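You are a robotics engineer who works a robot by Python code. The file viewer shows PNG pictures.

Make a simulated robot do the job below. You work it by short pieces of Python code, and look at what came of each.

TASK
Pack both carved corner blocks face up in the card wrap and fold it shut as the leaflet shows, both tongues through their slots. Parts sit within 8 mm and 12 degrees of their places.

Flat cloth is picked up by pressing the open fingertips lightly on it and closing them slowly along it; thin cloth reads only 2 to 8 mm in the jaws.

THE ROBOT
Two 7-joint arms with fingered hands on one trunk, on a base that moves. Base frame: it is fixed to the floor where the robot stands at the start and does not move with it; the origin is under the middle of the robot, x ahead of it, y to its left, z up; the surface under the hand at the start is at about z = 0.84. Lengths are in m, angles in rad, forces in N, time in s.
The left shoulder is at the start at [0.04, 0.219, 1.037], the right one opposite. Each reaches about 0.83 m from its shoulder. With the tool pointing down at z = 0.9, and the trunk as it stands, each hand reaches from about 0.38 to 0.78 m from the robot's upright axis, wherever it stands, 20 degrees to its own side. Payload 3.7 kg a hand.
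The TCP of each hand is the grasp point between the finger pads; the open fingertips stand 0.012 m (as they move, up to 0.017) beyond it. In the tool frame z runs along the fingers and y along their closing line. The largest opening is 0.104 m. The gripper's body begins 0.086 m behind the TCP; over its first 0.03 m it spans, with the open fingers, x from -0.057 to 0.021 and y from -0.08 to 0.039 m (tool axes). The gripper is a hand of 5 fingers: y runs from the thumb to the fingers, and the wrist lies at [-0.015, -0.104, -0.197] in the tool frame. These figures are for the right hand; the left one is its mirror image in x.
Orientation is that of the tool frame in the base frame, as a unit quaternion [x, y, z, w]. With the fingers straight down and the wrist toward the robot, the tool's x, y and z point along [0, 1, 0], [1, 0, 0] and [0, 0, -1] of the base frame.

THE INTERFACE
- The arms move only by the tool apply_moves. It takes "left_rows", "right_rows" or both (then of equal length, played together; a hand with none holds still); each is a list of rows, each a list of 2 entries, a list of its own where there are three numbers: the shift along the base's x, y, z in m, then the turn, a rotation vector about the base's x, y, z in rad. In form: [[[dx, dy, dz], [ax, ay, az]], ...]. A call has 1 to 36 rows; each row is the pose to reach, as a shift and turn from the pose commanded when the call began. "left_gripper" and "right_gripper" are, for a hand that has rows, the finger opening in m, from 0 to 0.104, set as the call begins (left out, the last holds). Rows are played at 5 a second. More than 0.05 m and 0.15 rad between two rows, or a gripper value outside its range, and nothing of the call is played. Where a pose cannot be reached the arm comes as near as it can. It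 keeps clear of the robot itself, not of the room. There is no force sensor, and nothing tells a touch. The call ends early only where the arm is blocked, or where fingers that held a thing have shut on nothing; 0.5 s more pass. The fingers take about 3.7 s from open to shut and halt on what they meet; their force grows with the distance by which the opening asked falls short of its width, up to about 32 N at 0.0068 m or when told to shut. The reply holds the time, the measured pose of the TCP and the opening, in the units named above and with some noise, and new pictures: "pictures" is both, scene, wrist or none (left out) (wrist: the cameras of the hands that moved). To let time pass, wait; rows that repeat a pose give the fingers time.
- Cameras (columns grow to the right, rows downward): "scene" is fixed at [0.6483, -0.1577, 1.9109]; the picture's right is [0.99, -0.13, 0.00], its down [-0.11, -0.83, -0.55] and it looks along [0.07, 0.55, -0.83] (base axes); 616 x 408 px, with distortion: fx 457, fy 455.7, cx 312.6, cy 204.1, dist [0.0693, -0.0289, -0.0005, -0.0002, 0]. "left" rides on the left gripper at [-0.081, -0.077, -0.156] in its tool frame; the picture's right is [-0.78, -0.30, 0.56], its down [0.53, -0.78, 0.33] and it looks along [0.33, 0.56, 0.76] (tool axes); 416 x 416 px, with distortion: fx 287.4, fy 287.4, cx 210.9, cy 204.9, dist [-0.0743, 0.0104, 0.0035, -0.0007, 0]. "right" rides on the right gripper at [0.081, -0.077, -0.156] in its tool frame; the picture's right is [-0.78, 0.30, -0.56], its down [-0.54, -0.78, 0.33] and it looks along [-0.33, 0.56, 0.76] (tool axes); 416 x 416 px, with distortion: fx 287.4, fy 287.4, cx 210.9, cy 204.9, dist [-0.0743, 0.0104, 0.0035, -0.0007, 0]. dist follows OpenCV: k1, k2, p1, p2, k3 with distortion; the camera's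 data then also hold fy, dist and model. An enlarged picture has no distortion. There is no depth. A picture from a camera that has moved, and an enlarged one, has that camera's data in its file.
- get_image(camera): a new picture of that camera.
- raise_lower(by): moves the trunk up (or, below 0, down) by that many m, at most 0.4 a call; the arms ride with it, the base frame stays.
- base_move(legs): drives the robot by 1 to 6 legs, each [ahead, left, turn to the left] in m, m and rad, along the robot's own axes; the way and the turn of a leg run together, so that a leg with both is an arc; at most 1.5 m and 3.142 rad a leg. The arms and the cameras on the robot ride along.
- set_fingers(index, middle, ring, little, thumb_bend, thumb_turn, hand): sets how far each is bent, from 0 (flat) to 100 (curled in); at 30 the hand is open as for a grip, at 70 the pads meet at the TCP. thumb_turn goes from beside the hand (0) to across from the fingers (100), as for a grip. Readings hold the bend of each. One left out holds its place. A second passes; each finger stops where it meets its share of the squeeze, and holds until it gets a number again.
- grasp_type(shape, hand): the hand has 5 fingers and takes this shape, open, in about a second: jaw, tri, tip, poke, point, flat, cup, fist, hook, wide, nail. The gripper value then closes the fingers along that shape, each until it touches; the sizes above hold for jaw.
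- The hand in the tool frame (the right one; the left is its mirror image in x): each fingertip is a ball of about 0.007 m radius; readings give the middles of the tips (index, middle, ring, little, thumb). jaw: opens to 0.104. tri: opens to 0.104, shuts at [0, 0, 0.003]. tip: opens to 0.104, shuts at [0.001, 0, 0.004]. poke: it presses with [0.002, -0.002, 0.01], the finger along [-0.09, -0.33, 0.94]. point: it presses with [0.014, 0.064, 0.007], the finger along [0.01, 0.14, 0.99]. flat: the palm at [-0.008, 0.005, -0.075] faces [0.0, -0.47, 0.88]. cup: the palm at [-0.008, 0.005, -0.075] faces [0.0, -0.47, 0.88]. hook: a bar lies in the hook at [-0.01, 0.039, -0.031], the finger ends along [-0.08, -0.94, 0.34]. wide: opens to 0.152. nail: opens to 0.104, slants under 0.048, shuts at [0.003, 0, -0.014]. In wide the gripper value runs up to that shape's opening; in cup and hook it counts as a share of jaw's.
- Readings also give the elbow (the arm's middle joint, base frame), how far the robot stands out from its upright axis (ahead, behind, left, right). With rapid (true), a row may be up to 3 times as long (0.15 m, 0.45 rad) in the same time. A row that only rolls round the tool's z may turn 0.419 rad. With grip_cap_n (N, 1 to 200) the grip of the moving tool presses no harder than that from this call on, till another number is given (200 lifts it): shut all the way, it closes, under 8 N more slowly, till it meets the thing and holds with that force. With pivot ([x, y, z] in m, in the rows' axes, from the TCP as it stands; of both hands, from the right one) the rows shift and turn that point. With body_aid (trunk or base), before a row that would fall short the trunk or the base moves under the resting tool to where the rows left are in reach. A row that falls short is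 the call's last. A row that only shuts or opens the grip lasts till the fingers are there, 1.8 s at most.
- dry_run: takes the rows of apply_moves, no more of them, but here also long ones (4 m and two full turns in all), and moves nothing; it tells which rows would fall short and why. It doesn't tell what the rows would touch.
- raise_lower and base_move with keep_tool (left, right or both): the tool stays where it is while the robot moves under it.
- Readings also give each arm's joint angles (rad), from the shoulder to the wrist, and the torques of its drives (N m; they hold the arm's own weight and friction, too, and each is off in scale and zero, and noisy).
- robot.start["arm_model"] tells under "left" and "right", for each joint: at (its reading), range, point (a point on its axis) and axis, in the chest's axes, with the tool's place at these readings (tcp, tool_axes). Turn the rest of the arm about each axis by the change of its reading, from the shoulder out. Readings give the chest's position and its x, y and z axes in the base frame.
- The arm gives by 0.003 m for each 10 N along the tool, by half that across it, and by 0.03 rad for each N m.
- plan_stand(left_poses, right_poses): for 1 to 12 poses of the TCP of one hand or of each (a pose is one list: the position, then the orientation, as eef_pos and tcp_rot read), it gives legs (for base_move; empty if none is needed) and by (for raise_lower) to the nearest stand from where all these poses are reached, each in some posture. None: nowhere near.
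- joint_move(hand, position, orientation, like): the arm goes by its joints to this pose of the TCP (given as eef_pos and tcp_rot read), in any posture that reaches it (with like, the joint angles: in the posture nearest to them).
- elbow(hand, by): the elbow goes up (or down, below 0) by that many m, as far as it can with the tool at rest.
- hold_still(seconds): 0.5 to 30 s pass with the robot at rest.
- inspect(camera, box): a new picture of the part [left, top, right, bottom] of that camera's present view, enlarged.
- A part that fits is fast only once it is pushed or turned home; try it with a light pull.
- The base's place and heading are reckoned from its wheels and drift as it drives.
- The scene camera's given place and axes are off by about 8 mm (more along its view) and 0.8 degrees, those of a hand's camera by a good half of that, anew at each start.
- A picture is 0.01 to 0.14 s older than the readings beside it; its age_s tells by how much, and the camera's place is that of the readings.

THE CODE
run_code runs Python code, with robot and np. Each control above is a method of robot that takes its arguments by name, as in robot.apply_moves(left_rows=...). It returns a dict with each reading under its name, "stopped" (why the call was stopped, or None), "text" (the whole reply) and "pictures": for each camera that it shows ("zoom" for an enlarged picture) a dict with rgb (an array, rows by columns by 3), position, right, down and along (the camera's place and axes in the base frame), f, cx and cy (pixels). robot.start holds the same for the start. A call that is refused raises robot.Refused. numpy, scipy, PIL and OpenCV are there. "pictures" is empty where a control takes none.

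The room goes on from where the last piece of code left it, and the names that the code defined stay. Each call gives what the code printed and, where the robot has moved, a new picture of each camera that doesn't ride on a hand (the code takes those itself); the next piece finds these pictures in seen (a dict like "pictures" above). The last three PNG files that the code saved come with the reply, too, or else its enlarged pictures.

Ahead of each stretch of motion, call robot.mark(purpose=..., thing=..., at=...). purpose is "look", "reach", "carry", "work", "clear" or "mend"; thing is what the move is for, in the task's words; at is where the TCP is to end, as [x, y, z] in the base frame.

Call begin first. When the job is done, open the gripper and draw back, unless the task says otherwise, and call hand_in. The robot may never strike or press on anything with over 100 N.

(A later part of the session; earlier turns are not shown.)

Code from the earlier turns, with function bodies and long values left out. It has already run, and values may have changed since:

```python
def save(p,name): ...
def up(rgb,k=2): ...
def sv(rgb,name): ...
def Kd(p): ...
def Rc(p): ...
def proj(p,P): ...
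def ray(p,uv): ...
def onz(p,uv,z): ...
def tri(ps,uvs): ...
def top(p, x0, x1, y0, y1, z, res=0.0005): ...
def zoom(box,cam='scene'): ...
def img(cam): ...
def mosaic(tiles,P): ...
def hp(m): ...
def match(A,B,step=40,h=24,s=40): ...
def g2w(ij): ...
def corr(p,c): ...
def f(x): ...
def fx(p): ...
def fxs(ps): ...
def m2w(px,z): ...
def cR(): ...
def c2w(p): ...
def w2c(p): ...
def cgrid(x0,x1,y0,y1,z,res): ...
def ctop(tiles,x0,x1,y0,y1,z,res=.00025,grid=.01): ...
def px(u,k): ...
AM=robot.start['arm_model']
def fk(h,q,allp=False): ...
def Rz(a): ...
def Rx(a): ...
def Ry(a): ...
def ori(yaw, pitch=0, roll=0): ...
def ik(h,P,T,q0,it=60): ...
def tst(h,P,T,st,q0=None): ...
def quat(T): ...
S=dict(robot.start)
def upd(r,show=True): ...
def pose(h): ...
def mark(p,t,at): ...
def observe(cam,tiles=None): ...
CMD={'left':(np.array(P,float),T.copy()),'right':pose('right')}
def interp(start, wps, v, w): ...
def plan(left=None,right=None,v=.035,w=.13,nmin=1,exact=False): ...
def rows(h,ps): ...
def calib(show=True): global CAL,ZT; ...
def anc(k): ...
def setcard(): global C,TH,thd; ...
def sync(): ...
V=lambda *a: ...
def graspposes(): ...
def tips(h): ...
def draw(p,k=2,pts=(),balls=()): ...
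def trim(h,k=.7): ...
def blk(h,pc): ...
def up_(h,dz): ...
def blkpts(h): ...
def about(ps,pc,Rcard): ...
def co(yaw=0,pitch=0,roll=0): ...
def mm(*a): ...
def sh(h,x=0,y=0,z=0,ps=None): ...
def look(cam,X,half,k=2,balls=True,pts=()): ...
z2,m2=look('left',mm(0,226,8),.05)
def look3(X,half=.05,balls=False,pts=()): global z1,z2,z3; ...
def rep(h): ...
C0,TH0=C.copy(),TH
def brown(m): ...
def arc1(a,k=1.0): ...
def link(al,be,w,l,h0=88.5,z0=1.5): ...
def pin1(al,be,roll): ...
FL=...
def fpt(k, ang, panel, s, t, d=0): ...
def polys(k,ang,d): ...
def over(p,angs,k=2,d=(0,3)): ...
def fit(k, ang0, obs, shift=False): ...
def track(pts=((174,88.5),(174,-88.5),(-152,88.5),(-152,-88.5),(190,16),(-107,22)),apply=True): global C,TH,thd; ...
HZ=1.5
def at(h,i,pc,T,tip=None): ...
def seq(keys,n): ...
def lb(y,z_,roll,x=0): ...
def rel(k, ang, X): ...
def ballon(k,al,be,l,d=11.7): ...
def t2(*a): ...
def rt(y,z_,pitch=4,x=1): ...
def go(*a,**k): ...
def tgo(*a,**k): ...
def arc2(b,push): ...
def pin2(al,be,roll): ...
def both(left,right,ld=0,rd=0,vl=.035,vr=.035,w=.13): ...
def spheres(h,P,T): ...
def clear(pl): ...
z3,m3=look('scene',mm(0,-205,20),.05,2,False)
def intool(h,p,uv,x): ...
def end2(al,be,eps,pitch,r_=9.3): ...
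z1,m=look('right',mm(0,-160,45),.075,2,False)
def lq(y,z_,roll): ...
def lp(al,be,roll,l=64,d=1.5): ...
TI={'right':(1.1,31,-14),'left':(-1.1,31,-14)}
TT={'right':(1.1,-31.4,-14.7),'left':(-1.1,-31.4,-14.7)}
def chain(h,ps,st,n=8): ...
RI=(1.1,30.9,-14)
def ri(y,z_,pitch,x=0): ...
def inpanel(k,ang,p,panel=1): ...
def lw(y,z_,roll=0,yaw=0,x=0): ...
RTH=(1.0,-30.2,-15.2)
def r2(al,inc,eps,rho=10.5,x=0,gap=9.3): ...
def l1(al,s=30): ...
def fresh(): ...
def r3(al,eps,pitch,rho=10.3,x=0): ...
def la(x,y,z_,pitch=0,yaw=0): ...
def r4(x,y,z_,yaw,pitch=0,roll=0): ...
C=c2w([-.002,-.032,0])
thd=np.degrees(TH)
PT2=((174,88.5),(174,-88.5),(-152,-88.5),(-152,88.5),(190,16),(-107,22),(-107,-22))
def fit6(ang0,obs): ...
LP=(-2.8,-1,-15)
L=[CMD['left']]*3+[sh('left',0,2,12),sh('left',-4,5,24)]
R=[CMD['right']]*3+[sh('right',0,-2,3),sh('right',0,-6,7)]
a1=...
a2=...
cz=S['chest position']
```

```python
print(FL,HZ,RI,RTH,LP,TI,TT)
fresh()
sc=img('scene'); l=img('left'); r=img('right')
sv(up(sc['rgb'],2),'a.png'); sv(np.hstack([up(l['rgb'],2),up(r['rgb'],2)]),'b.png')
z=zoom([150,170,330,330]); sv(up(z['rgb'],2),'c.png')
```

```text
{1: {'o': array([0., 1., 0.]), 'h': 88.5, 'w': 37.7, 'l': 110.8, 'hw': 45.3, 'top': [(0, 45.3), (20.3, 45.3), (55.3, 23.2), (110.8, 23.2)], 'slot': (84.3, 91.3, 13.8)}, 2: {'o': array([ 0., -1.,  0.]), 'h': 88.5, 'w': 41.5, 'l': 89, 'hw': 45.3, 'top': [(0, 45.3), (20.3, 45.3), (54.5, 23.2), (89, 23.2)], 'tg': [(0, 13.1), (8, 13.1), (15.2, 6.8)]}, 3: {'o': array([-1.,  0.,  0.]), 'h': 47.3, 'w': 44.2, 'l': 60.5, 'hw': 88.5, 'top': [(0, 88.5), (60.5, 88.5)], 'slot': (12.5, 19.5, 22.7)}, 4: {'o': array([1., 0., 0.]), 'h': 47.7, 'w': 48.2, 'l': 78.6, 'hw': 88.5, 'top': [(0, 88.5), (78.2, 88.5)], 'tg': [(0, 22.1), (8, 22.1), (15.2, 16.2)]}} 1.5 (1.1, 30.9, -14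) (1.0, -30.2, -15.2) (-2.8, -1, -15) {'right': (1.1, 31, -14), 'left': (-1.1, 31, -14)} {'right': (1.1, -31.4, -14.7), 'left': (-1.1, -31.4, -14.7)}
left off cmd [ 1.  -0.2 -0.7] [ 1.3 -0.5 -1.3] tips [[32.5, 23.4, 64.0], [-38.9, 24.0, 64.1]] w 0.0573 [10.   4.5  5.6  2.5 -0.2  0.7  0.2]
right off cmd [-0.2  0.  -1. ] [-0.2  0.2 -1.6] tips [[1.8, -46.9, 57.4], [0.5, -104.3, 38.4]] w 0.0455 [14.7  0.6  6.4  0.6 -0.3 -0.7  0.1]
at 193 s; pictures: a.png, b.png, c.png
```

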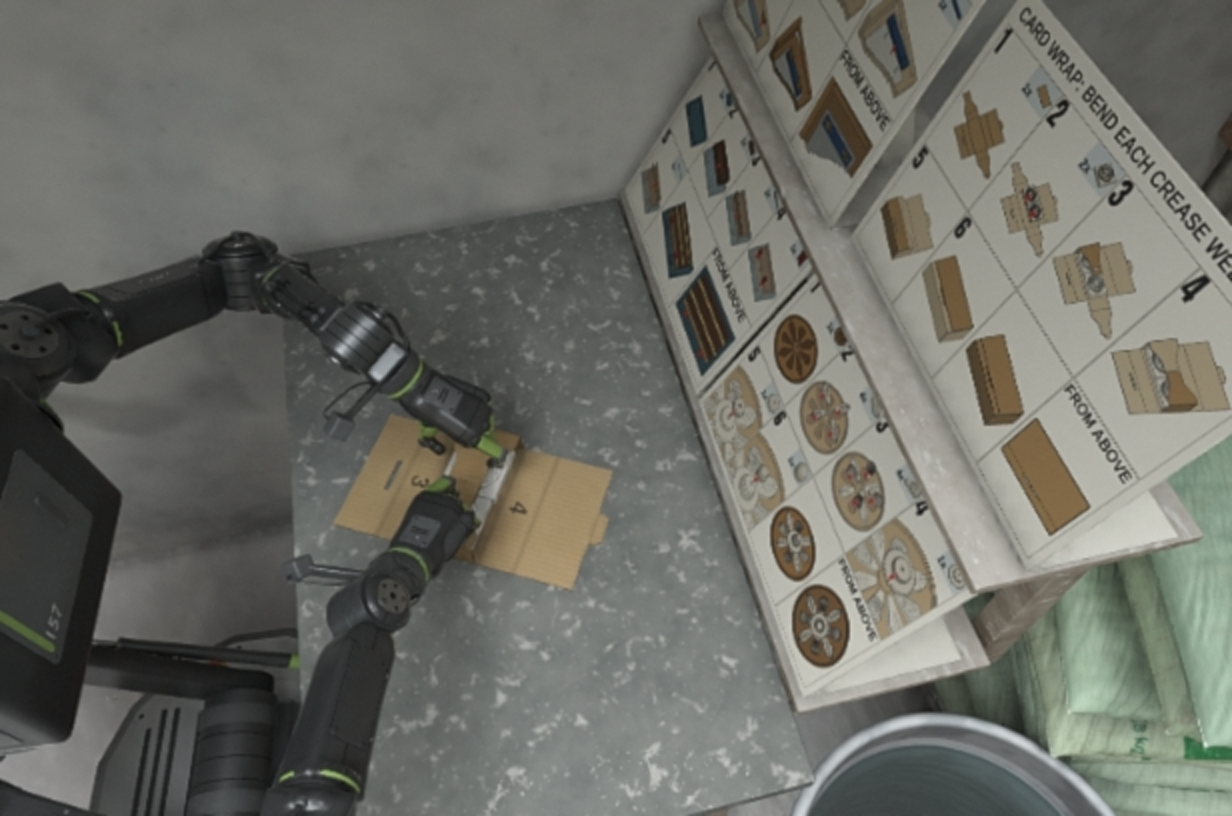

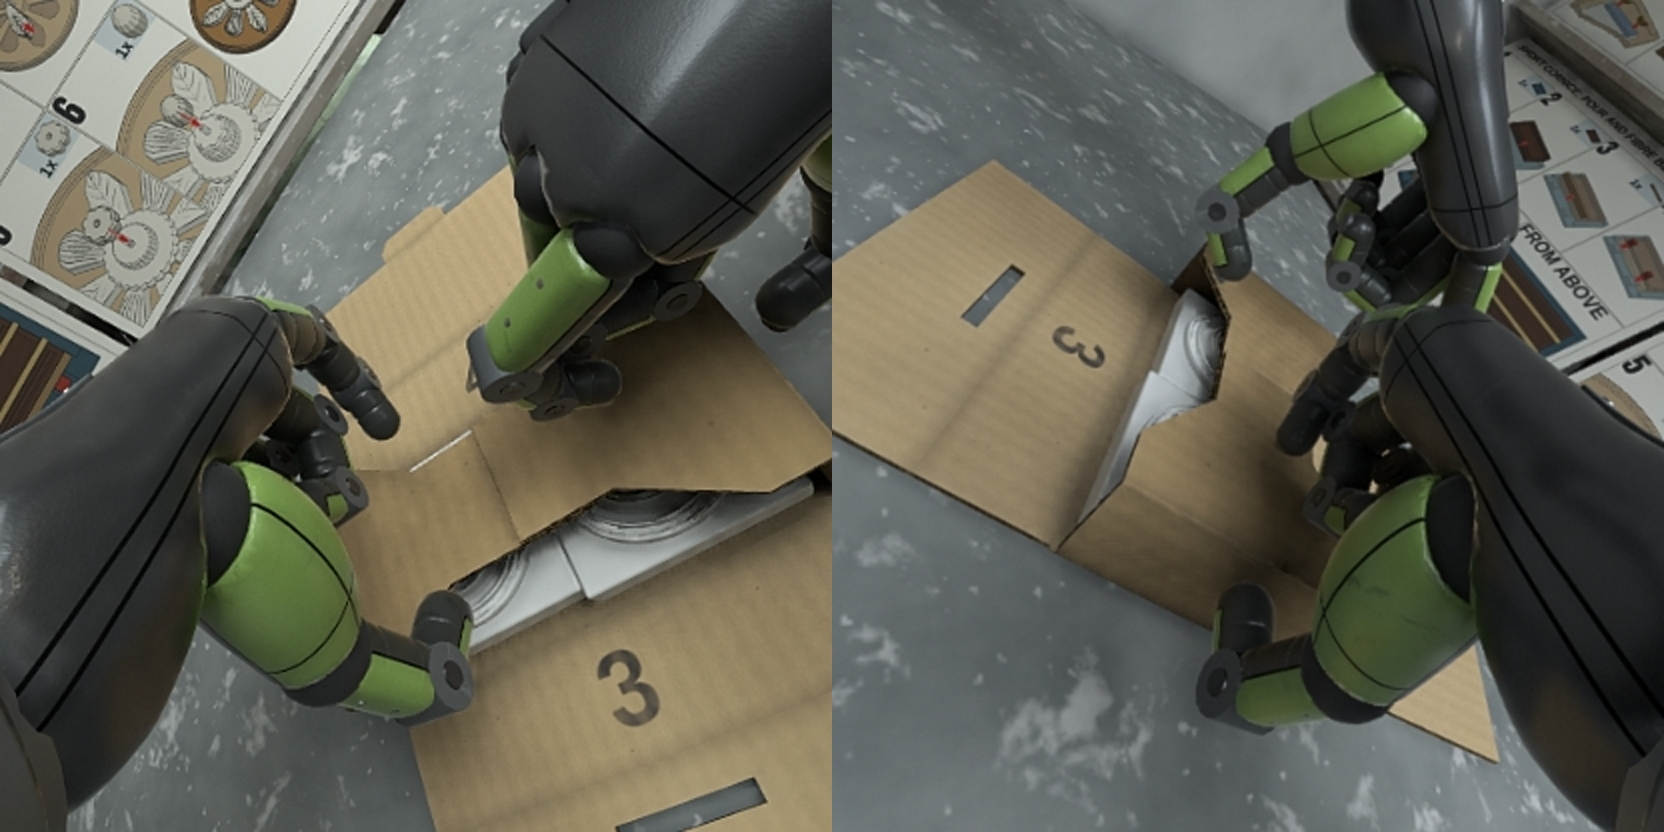

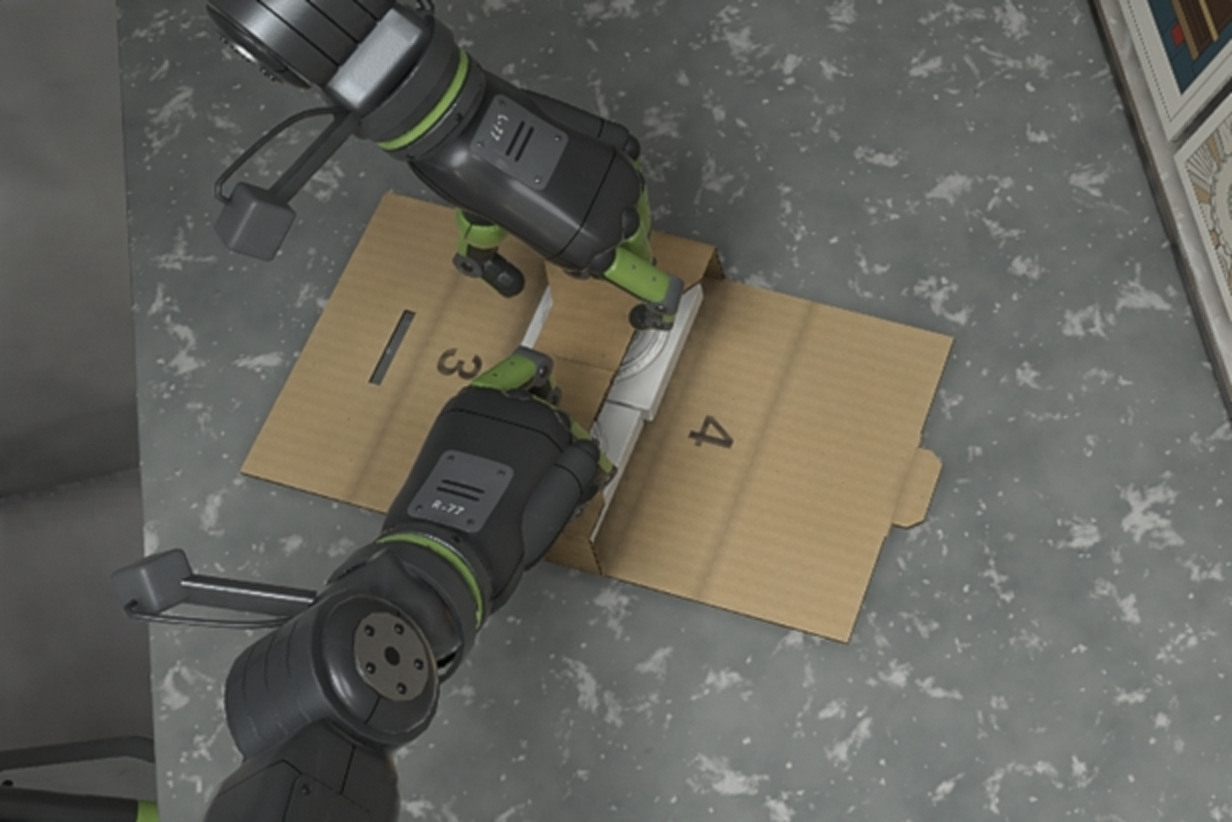

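```python
print(C,C0,thd,PT2)
track(PT2)
def lt(x,y,z_,pitch=10,yaw=0,roll=0): return at('left',4,(x,y,z_),co(yaw,pitch,roll),TT['left'])
PTL=(-14,63,0)
def lp(x,y,z_,pitch=0,yaw=0,roll=0): return at('left',0,(x,y,z_),co(yaw,pitch,roll),PTL)
b=S['robot x, y, heading']; cz=S['chest position']; print(b,cz, AM['left']['range'])
for dz in (0,.04,.09):
  st=(cz[0],cz[1],0,cz[2]+dz)
  for yw in (0,-20,-35):
    ps=[lt(-166,0,40),lt(-156,0,8.5),lt(-140,0,62),lt(-85,0,110),lp(-130,40,90,-5,yw),lp(-125,40,62,-5,yw),lp(-58,40,90,0,yw),lp(-33,40,55,15,yw),lp(-60,40,38,10,yw)]
    print('dz',dz,'yaw',yw); print('  '+'\n  '.join(chain('left',ps,st)))
```

```text
[0.5055 0.4412 0.8397] [0.496  0.4215 0.8397] -23.642804258278176 ((174, 88.5), (174, -88.5), (-152, -88.5), (-152, 88.5), (190, 16), (-107, 22), (-107, -22))
  moves [[0.0, 0.0], [0.0, -0.4], [0.0, 0.0], [-0.4, 0.4], [0.0, 0.0], [0.0, 0.0], [0.0, 0.4]]
card moved [-0.1  0.1] mm -0.04 deg; n 7
[0.0305, 0.2803, 0.003] [0.0386, 0.2808, 1.1391] [[-1.15192, 2.96706], [-0.40143, 2.56563], [-2.56563, 2.56563], [0.03491, 2.51327], [-2.86234, 2.86234], [-2.00713, 2.00713], [-3.00197, 3.00197]]
dz 0 yaw 0
  e15 q4=2.48 min(q4)0.03 el[0.11 0.81 1.08]
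  e0 q4=2.47 min(q4)0.05 el[0.11 0.8  1.06]
  e6 q4=2.48 min(q4)0.03 el[0.13 0.8  1.06]
  e0 q4=2.38 min(q4)0.13 el[0.19 0.77 1.03]
  e3 q4=2.48 min(q4)0.03 el[0.06 0.81 1.19]
  e0 q4=2.48 min(q4)0.03 el[0.07 0.81 1.17]
  e0 q4=2.37 min(q4)0.14 el[0.13 0.81 1.1 ]
  e0 q4=2.35 min(q4)0.16 el[0.11 0.81 1.1 ]
  e0 q4=2.39 min(q4)0.13 el[0.1  0.81 1.12]
dz 0 yaw -20
  e15 q4=2.48 min(q4)0.03 el[0.11 0.81 1.08]
  e0 q4=2.47 min(q4)0.05 el[0.11 0.8  1.06]
  e6 q4=2.48 min(q4)0.03 el[0.13 0.8  1.06]
  e0 q4=2.38 min(q4)0.13 el[0.19 0.77 1.03]
  e0 q4=2.31 min(q4)0.20 el[0.07 0.81 1.18]
  e0 q4=2.30 min(q4)0.22 el[0.08 0.81 1.17]
  e0 q4=2.17 min(q4)0.35 el[0.13 0.81 1.1 ]
  e0 q4=2.11 min(q4)0.41 el[0.11 0.81 1.1 ]
  e0 q4=2.15 min(q4)0.36 el[0.1  0.81 1.12]
dz 0 yaw -35
  e15 q4=2.48 min(q4)0.03 el[0.11 0.81 1.08]
  e0 q4=2.47 min(q4)0.05 el[0.11 0.8  1.06]
  e6 q4=2.48 min(q4)0.03 el[0.13 0.8  1.06]
  e0 q4=2.38 min(q4)0.13 el[0.19 0.77 1.03]
  e0 q4=2.16 min(q4)0.35 el[0.09 0.82 1.15]
  e0 q4=2.15 min(q4)0.37 el[0.1  0.81 1.14]
  e0 q4=1.99 min(q4)0.52 el[0.15 0.8  1.08]
  e0 q4=1.88 min(q4)0.63 el[0.14 0.8  1.06]
  e0 q4=1.95 min(q4)0.56 el[0.12 0.81 1.08]
dz 0.04 yaw 0
  e0 q4=2.47 min(q4)0.04 el[0.1 0.8 1.1]
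  e0 q4=2.38 min(q4)0.13 el[0.1  0.79 1.07]
  e0 q4=2.45 min(q4)0.06 el[0.12 0.8  1.08]
  e0 q4=2.36 min(q4)0.16 el[0.18 0.77 1.05]
  e1 q4=2.48 min(q4)0.03 el[0.08 0.81 1.23]
  e0 q4=2.45 min(q4)0.06 el[0.09 0.81 1.2 ]
  e0 q4=2.35 min(q4)0.16 el[0.12 0.81 1.12]
  e0 q4=2.29 min(q4)0.22 el[0.11 0.81 1.11]
  e0 q4=2.32 min(q4)0.19 el[0.1  0.81 1.13]
dz 0.04 yaw -20
  e0 q4=2.47 min(q4)0.04 el[0.1 0.8 1.1]
  e0 q4=2.38 min(q4)0.13 el[0.1  0.79 1.07]
  e0 q4=2.45 min(q4)0.06 el[0.12 0.8  1.08]
  e0 q4=2.36 min(q4)0.16 el[0.18 0.77 1.05]
  e0 q4=2.30 min(q4)0.21 el[0.08 0.81 1.22]
  e0 q4=2.27 min(q4)0.24 el[0.09 0.82 1.2 ]
  e0 q4=2.15 min(q4)0.36 el[0.13 0.81 1.13]
  e0 q4=2.05 min(q4)0.46 el[0.11 0.81 1.11]
  e0 q4=2.10 min(q4)0.42 el[0.11 0.81 1.13]
dz 0.04 yaw -35
  e0 q4=2.47 min(q4)0.04 el[0.1 0.8 1.1]
  e0 q4=2.38 min(q4)0.13 el[0.1  0.79 1.07]
  e0 q4=2.45 min(q4)0.06 el[0.12 0.8  1.08]
  e0 q4=2.36 min(q4)0.16 el[0.18 0.77 1.05]
  e0 q4=2.15 min(q4)0.36 el[0.1  0.82 1.18]
  e0 q4=2.12 min(q4)0.39 el[0.1  0.81 1.16]
  e0 q4=1.98 min(q4)0.54 el[0.15 0.8  1.11]
  e0 q4=1.83 min(q4)0.68 el[0.13 0.79 1.08]
  e0 q4=1.90 min(q4)0.62 el[0.12 0.8  1.1 ]
dz 0.09 yaw 0
  e0 q4=2.36 min(q4)0.15 el[0.09 0.79 1.11]
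  e0 q4=2.26 min(q4)0.26 el[0.09 0.78 1.09]
  e0 q4=2.36 min(q4)0.16 el[0.11 0.79 1.1 ]
  e0 q4=2.30 min(q4)0.21 el[0.16 0.76 1.08]
  e0 q4=2.44 min(q4)0.08 el[0.09 0.81 1.25]
  e0 q4=2.39 min(q4)0.13 el[0.1  0.81 1.22]
  e0 q4=2.30 min(q4)0.21 el[0.12 0.8  1.15]
  e0 q4=2.19 min(q4)0.32 el[0.1  0.8  1.12]
  e0 q4=2.22 min(q4)0.29 el[0.1  0.8  1.14]
dz 0.09 yaw -20
  e0 q4=2.36 min(q4)0.15 el[0.09 0.79 1.11]
  e0 q4=2.26 min(q4)0.26 el[0.09 0.78 1.09]
  e0 q4=2.36 min(q4)0.16 el[0.11 0.79 1.1 ]
  e0 q4=2.30 min(q4)0.21 el[0.16 0.76 1.08]
  e0 q4=2.26 min(q4)0.25 el[0.09 0.82 1.24]
  e0 q4=2.21 min(q4)0.30 el[0.1  0.81 1.22]
  e0 q4=2.10 min(q4)0.41 el[0.13 0.8  1.16]
  e0 q4=1.96 min(q4)0.55 el[0.12 0.8  1.14]
  e0 q4=2.00 min(q4)0.51 el[0.11 0.8  1.15]
dz 0.09 yaw -35
  e0 q4=2.36 min(q4)0.15 el[0.09 0.79 1.11]
  e0 q4=2.26 min(q4)0.26 el[0.09 0.78 1.09]
  e0 q4=2.36 min(q4)0.16 el[0.11 0.79 1.1 ]
  e0 q4=2.30 min(q4)0.21 el[0.16 0.76 1.08]
  e0 q4=2.11 min(q4)0.40 el[0.1  0.81 1.21]
  e0 q4=2.07 min(q4)0.44 el[0.11 0.81 1.19]
  e0 q4=1.93 min(q4)0.58 el[0.15 0.8  1.15]
  e0 q4=1.75 min(q4)0.77 el[0.14 0.79 1.11]
  e0 q4=1.81 min(q4)0.70 el[0.13 0.79 1.13]
at 193 s; pictures: 1031_zoom.png, 1032_zoom.png
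```

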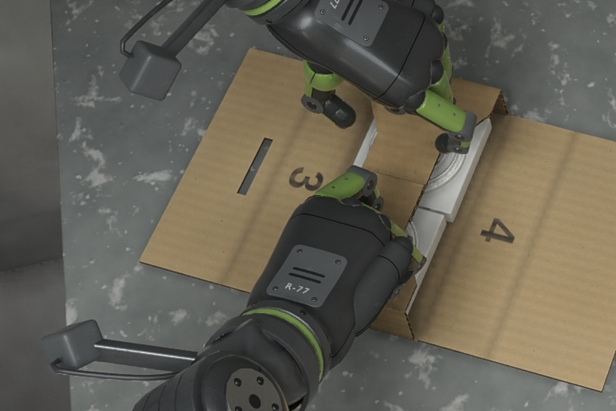

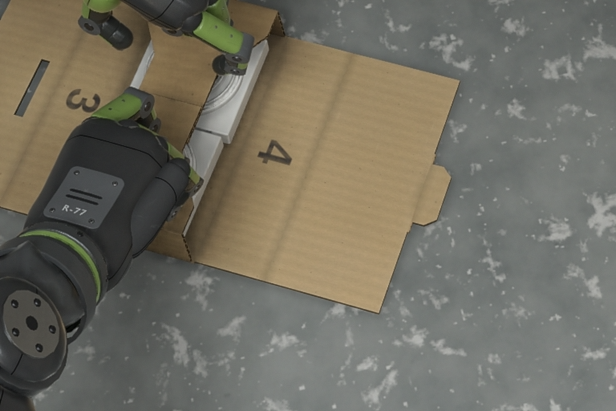

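```python
q=fx(sc)
for u in [(290,251),(450,225),(617,198),(285,330),(297,650)]:
    v=ray(q,[px(u,2)])[0]; t=(C[2]-q['position'][2])/v[2]; print(u,np.round(q['position']+t*v,3))
st=(cz[0],cz[1],0,cz[2])
for yw in (-10,-15,-20):
    ps=[lt(-100,0,70,5,yw/2),lt(-164,-5,30,10,yw),lt(-164,-5,8.5,10,yw),lt(-156,-5,8.5,10,yw),lt(-140,-5,62,6,yw),lt(-110,-5,97,2,yw),lt(-85,-5,110,0,yw)]
    print('yaw',yw); print('  '+'\n  '.join(chain('left',ps,st)))
ps=[r4(20,-35,62,90,5),r4(33,-29,42,90,-10),r4(60,-35,70,75,-5),r4(186,-36,30,15,-10),r4(179,-36,8.5,15,-10),r4(196,0,8.5,15,-3),r4(196,0,8.5,0,-3),r4(165,-45,70,20,-5),r4(100,-45,115,30,0),r4(130,-45,60,50,0),r4(58,-45,110,70,0),r4(-10,-45,60,80,0),r4(-10,-45,60,90,0)]
print('  '+'\n  '.join(chain('right',ps,st)))
```

```text
(290, 251) [0.238 0.919 0.84 ]
(450, 225) [0.49  0.946 0.84 ]
(617, 198) [0.766 0.973 0.84 ]
(285, 330) [0.243 0.758 0.84 ]
(297, 650) [0.298 0.259 0.84 ]
yaw -10
  e0 q4=2.34 min(q4)0.17 el[0.18 0.77 1.02]
  e0 q4=2.48 min(q4)0.03 el[0.11 0.81 1.08]
  e0 q4=2.45 min(q4)0.07 el[0.11 0.81 1.07]
  e0 q4=2.43 min(q4)0.08 el[0.11 0.8  1.06]
  e0 q4=2.45 min(q4)0.07 el[0.14 0.8  1.05]
  e0 q4=2.35 min(q4)0.16 el[0.19 0.77 1.03]
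  e0 q4=2.26 min(q4)0.25 el[0.23 0.75 1.02]
yaw -15
  e0 q4=2.33 min(q4)0.18 el[0.18 0.77 1.02]
  e0 q4=2.46 min(q4)0.06 el[0.11 0.81 1.09]
  e0 q4=2.42 min(q4)0.09 el[0.11 0.81 1.07]
  e0 q4=2.40 min(q4)0.11 el[0.11 0.8  1.06]
  e0 q4=2.42 min(q4)0.09 el[0.14 0.8  1.05]
  e0 q4=2.33 min(q4)0.18 el[0.19 0.77 1.03]
  e0 q4=2.24 min(q4)0.27 el[0.23 0.75 1.02]
yaw -20
  e0 q4=2.32 min(q4)0.19 el[0.18 0.77 1.02]
  e0 q4=2.43 min(q4)0.08 el[0.11 0.81 1.09]
  e0 q4=2.39 min(q4)0.12 el[0.11 0.81 1.08]
  e0 q4=2.38 min(q4)0.14 el[0.11 0.81 1.07]
  e0 q4=2.40 min(q4)0.12 el[0.14 0.8  1.06]
  e0 q4=2.31 min(q4)0.20 el[0.19 0.77 1.03]
  e0 q4=2.22 min(q4)0.29 el[0.22 0.76 1.03]
  e0 q4=1.68 min(q7)0.32 el[0.38 0.01 1.21]
  e3 q4=1.44 min(q7)0.03 el[0.39 0.03 1.15]
  e0 q4=1.55 min(q7)0.41 el[0.39 0.01 1.17]
  e0 q4=0.98 min(q2)0.33 el[0.39 0.1  1.15]
  e0 q4=0.99 min(q2)0.32 el[0.39 0.1  1.14]
  e0 q4=0.79 min(q2)0.19 el[0.38 0.14 1.12]
  e0 q4=0.51 min(q2)0.03 el[0.36 0.19 1.1 ]
  e0 q4=1.26 min(q2)0.43 el[0.39 0.07 1.17]
  e0 q4=1.59 min(q2)0.49 el[0.39 0.05 1.21]
  e0 q4=1.52 min(q2)0.61 el[0.39 0.01 1.17]
  e0 q4=1.70 min(q7)0.65 el[ 0.38 -0.01  1.2 ]
  e0 q4=1.81 min(q2)0.63 el[0.39 0.01 1.18]
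  e0 q4=1.75 min(q7)0.35 el[0.39 0.   1.18]
at 193 s; pictures: none, as the robot has not moved
```

```python
L=[lt(-118,8,60,2,-9),lt(-165,0,22,3,-15)]
R=[r4(30,-50,80,80,12),r4(150,-15,58,32,0),r4(203,0,22,15,-3.7)]
pl=both(L,R,vl=.022,vr=.035,w=.125); clear(pl)
for P,T in pl['right']: print(np.round(w2c(P+T@V(*RI)/1000)*1000),np.round(w2c(P+T@V(*RTH)/1000)*1000))
r=go(**pl,dry=True)
```

```text
hand-hand gap mm [21, 24, 46, 76, 84, 87, 102, 107, 115, 125, 140, 162]
[ 17. -48.  70.] [  11. -107.   55.]
[ 32. -49.  80.] [  21. -108.   68.]
[ 49. -43.  77.] [  31. -101.   67.]
[ 65. -38.  74.] [ 41. -93.  66.]
[ 81. -33.  71.] [ 51. -86.  65.]
[ 97. -28.  68.] [ 61. -77.  63.]
[113. -24.  65.] [ 72. -69.  62.]
[129. -20.  62.] [ 83. -60.  61.]
[144. -16.  59.] [ 94. -51.  60.]
[163. -11.  49.] [109. -40.  51.]
[183.  -6.  36.] [126. -28.  39.]
[203.  -0.  22.] [144. -16.  27.]
12 rows: every row is in reach
left fingertips at the last pose, as now bent (base frame): [[0.408, 0.466, 0.857], [0.381, 0.499, 0.895], [0.388, 0.514, 0.903], [0.393, 0.524, 0.909], [0.352, 0.511, 0.854]]
right fingertips at the last pose, as now bent (base frame): [[0.691, 0.359, 0.862], [0.658, 0.354, 0.897], [0.653, 0.338, 0.905], [0.651, 0.326, 0.913], [0.631, 0.368, 0.867]]
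at 193 s; pictures: scene
```

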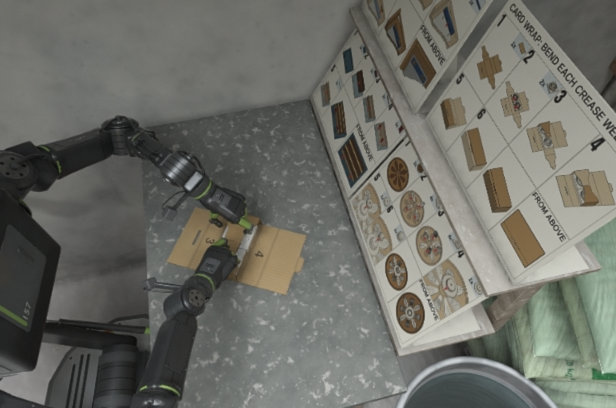

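```python
mark('reach','tongue of flap 4',R[-1][0])
tgo(**pl,lg=.046,rg=.046,grip_cap_n=30)
fresh()
zl,ml=look('left',mm(-152,0,5),.035); zr,mr=look('right',mm(188,0,5),.035)
sv(np.hstack([ml,mr]),'a.png')
zb,mb=look('left',mm(0,0,35),.1,balls=False); zc,mc=look('left',mm(0,0,35),.03,balls=False); sv(np.hstack([mb,mc]),'b.png')
z=zoom([140,170,330,330]); sv(up(z['rgb'],2),'c.png')
```

```text
left off cmd [-0.2 -0.4 -1.1] [ 1.  -0.2 -2.5] tips [[-104.9, -15.4, 22.2], [-162.8, -1.2, 20.5]] w 0.0456 [ 5.2  6.8  4.9  2.2 -0.1  0.8  0.1]
right off cmd [ 0.  -0.5  0. ] [-0.7  0.7 -1.3] tips [[201.8, -1.3, 21.4], [143.3, -15.7, 26.8]] w 0.0455 [17.9 -0.3  3.9 -0.1 -0.6 -0.3  0.2]
at 196 s; pictures: scene, a.png, b.png, c.png
```

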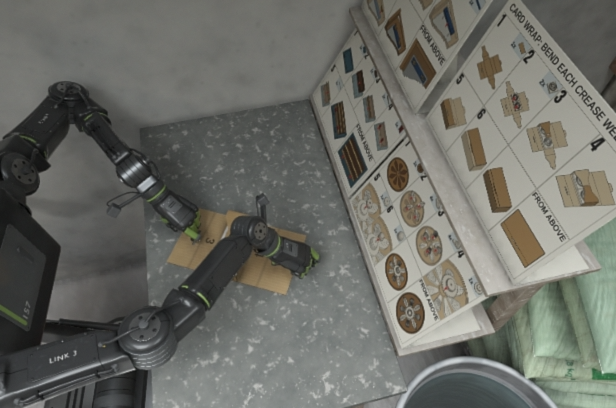

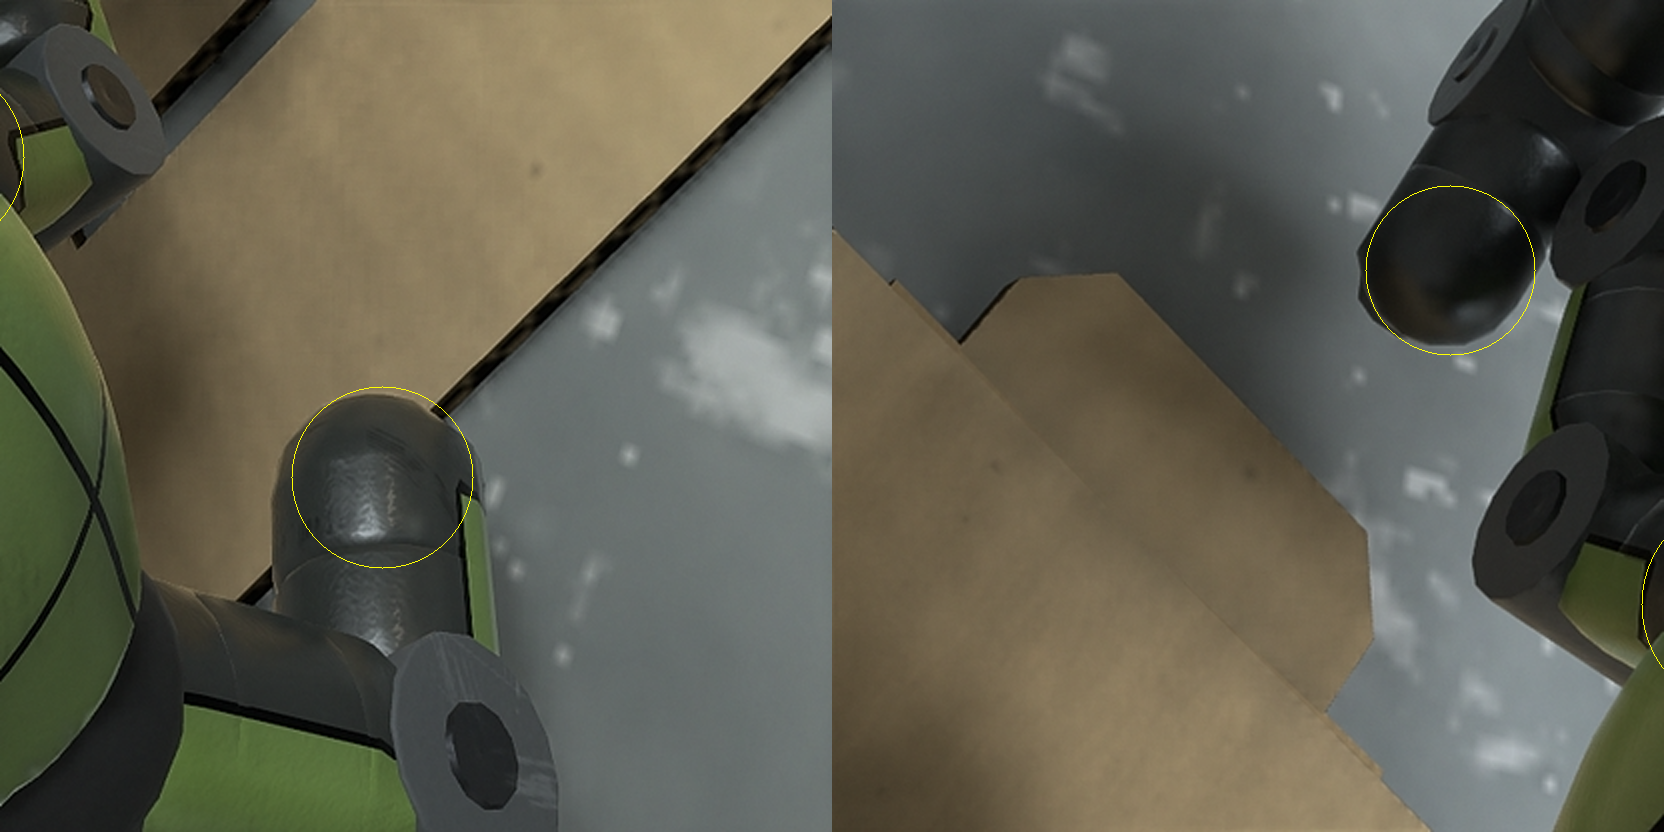

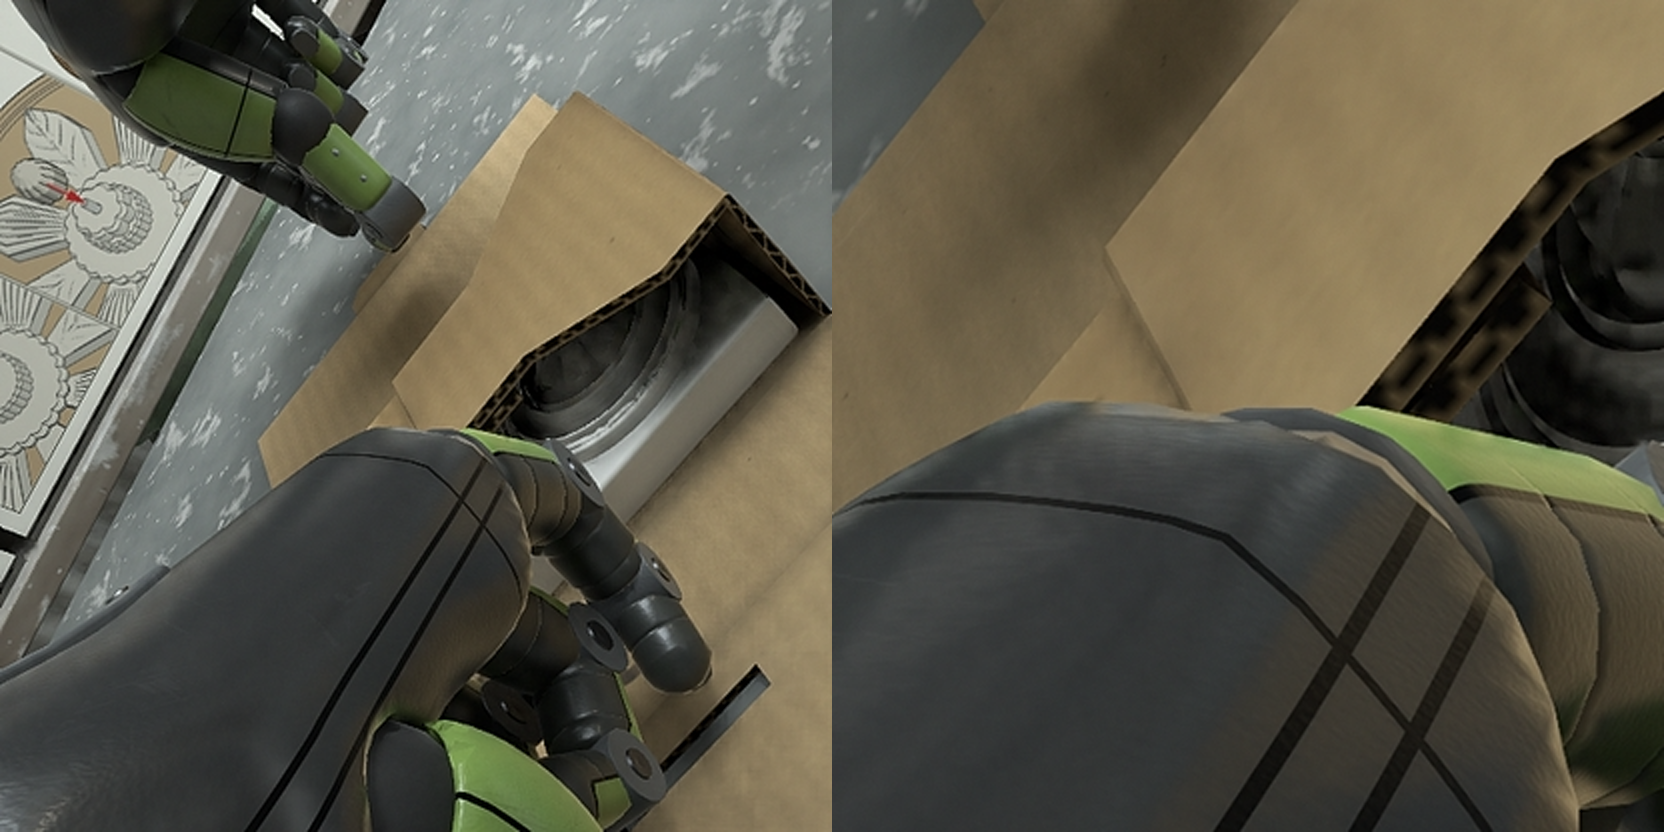

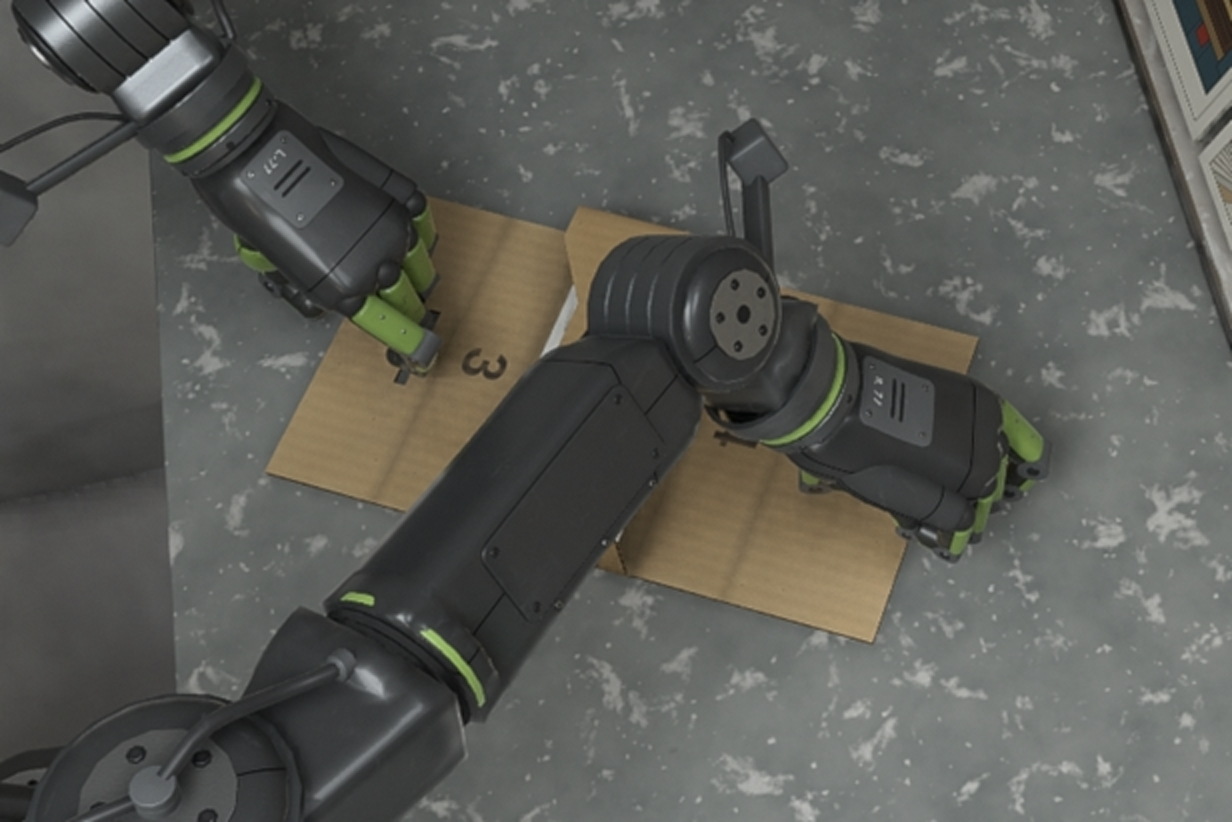

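```python
def bp(p,u,z_):
    q=fx(p); v=ray(q,[px(u,2)])[0]; t=(C[2]+z_/1000-q['position'][2])/v[2]; return np.round(w2c(q['position']+t*v)*1000,1)
for u in [(1118,274),(1366,531),(1020,278),(1373,638),(1326,711),(959,343)]: print('R',bp(zr,(u[0]-832,u[1]),3))
for u in [(830,17),(432,408),(243,596)]: print('L top',bp(zl,u,3))
for u in [(830,45),(444,415)]: print('L bot',bp(zl,u,0))
fit(2,[90,90],[(zb,(578,91),1,-1,45.3,3),(zb,(722,198),1,-1,-45.3,3),(zb,(527,148),1,20.3,45.3,3),(zb,(661,272),1,20.3,-45.3,3),(zb,(524,355),1,54.5,-23.2,3),(zb,(393,381),1,89,23.2,3)])
print(np.round(np.array(S['left_fingertips'])*1000,1),np.round(np.array(S['right_fingertips'])*1000,1))
zc,mc=look('left',tips('left')[0],.015,balls=False); zd,md=look('left',tips('right')[4],.03,balls=False); sv(np.hstack([mc,md]),'b.png')
```

```text
R [189.6  16.1   3. ]
R [189.7 -15.6   3. ]
R [182.6  22.2   3. ]
R [182.7 -21.6   3. ]
R [174.6 -21.6   3. ]
R [174.4  22.5   3. ]
L top [-151.8  -48.8    3. ]
L top [-151.9   -0.6    3. ]
L top [-152.1   23.9    3. ]
L bot [-152.   -46.9    0. ]
L bot [-151.6   -0.     0. ]
flap 2 angles [91.3 90.4] shift [-0.8 -0.1] res mm [-1.1 -1.7  0.8 -1.8 -0.9  0.7 -0.4  0.   0.1  0.2 -0.7  1. ]
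[[ -0.2  30.1 -13.6]
 [  8.5  -3.3 -47. ]
 [ 25.1  -6.8 -54.5]
 [ 37.1  -8.  -62.4]
 [ -1.4 -29.5 -14.8]] [[  0.   29.6 -14.1]
 [ -9.3  -4.1 -47.3]
 [-24.7  -6.9 -54.6]
 [-37.3  -7.9 -61.6]
 [  1.2 -30.8 -15.3]]
at 196 s; pictures: b.png
```

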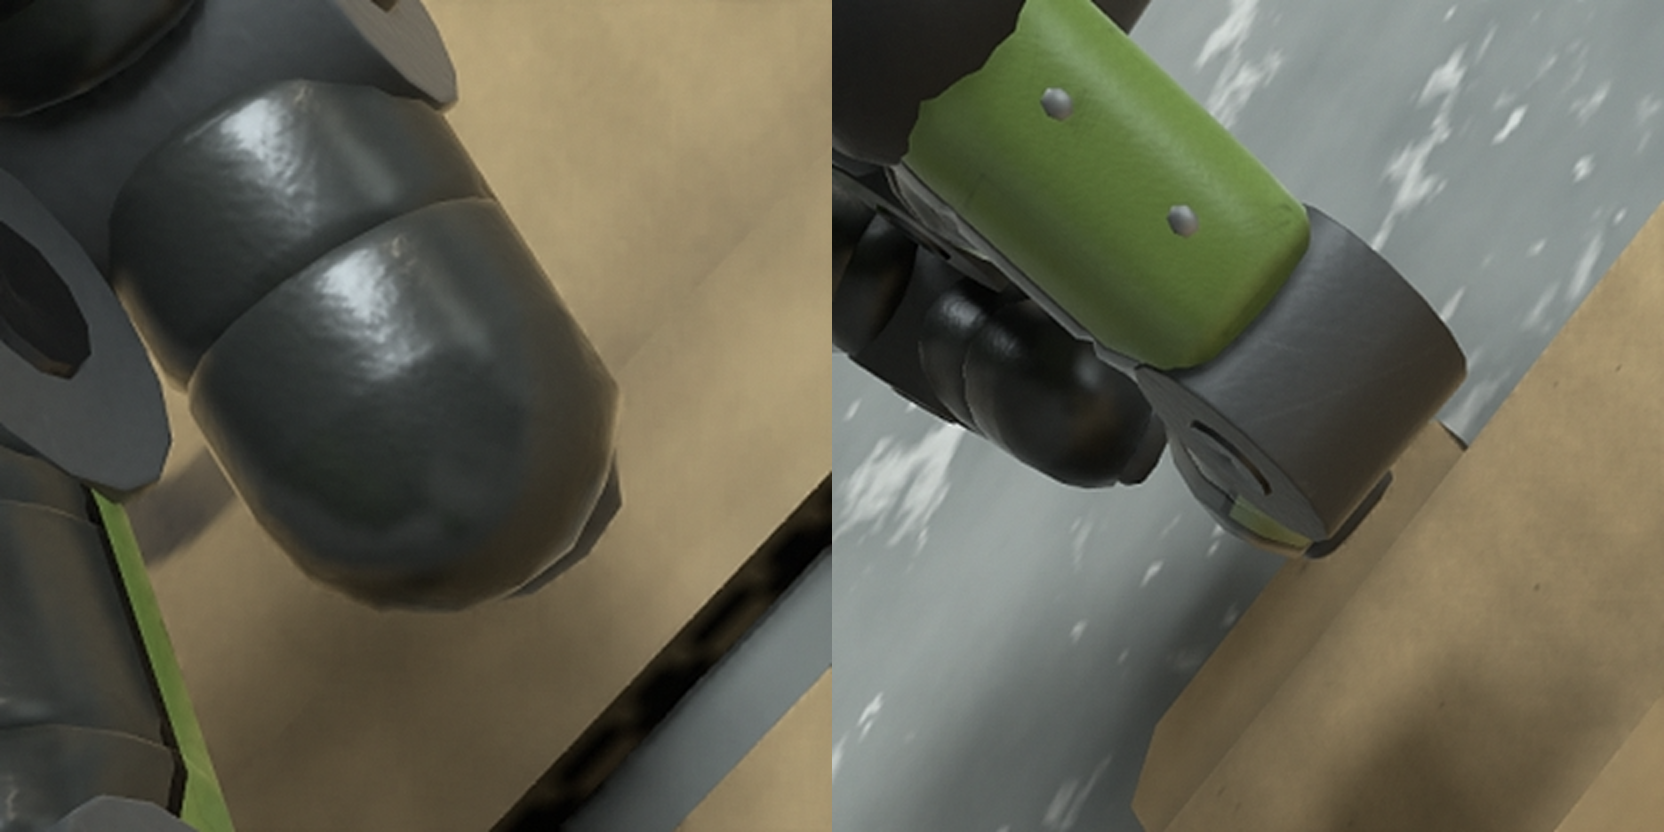

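```python
RI=(.5,30,-14); RTH=(1.1,-30.5,-15.2); TT['left']=(-1.2,-30.2,-15)
def rg_(x,z_,zt=11.3,y=0,yaw=15): return r4(x,y,z_,yaw,np.degrees(np.arcsin((z_+1.2-zt)/60.5)))
L=[lt(-160.5,0,10,8,-15),lt(-158,0,9,8,-15)+(.002,)]
R=[rg_(199,9),rg_(194,8.7)+(.004,),rg_(189,8.7)+(.0025,)]
pl=both(L,R,vl=.007,vr=.007)
mark('work','tongue of flap 4',R[-1][0])
tgo(**pl)
fresh(); rep('left'); rep('right')
def two(XL,XR,h=.035):
    global zl,zr
    zl,ml=look('left',mm(*XL),h); zr,mr=look('right',mm(*XR),h); sv(np.hstack([ml,mr]),'a.png')
two((-152,0,5),(185,0,5))
zd,md=look('left',mm(180,0,8),.04,balls=False); ze,me=look('scene',mm(185,0,8),.04,balls=False); sv(md,'b.png'); sv(me,'c.png')
```

```text
left off cmd [ 0.4  0.1 -0.9] [ 2.  -0.7 -1.6] tips [[-98.7, -15.0, 14.7], [-157.3, -0.0, 7.6]] w 0.0462 [ 4.8  7.1  4.5  2.6 -0.1  0.9  0.2]
right off cmd [ 2.1 -0.1  0.5] [ 1.   0.6 -0.1] tips [[192.5, 1.2, 9.0], [131.7, -14.8, 11.6]] w 0.0471 [15.2 -2.5  4.   1.5  0.1 -0.2  0.1]
left tool [[-0.2, 30.1, -13.6], [-1.1, -30.8, -14.9]] card [[-98.7, -15.0, 14.7], [-157.3, -0.0, 7.6]] [61.0, 93.0, 95.0, 96.0, 39.0, 100.0] 0.0462 [ 4.8   7.11  4.46  2.57 -0.1   0.9   0.16]
right tool [[0.9, 32.1, -14.1], [1.2, -30.8, -15.3]] card [[192.5, 1.2, 9.0], [131.7, -14.8, 11.6]] [58.0, 93.0, 95.0, 96.0, 40.0, 100.0] 0.0471 [15.18 -2.54  4.03  1.5   0.09 -0.17  0.11]
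at 198 s; pictures: scene, a.png, b.png, c.png
```

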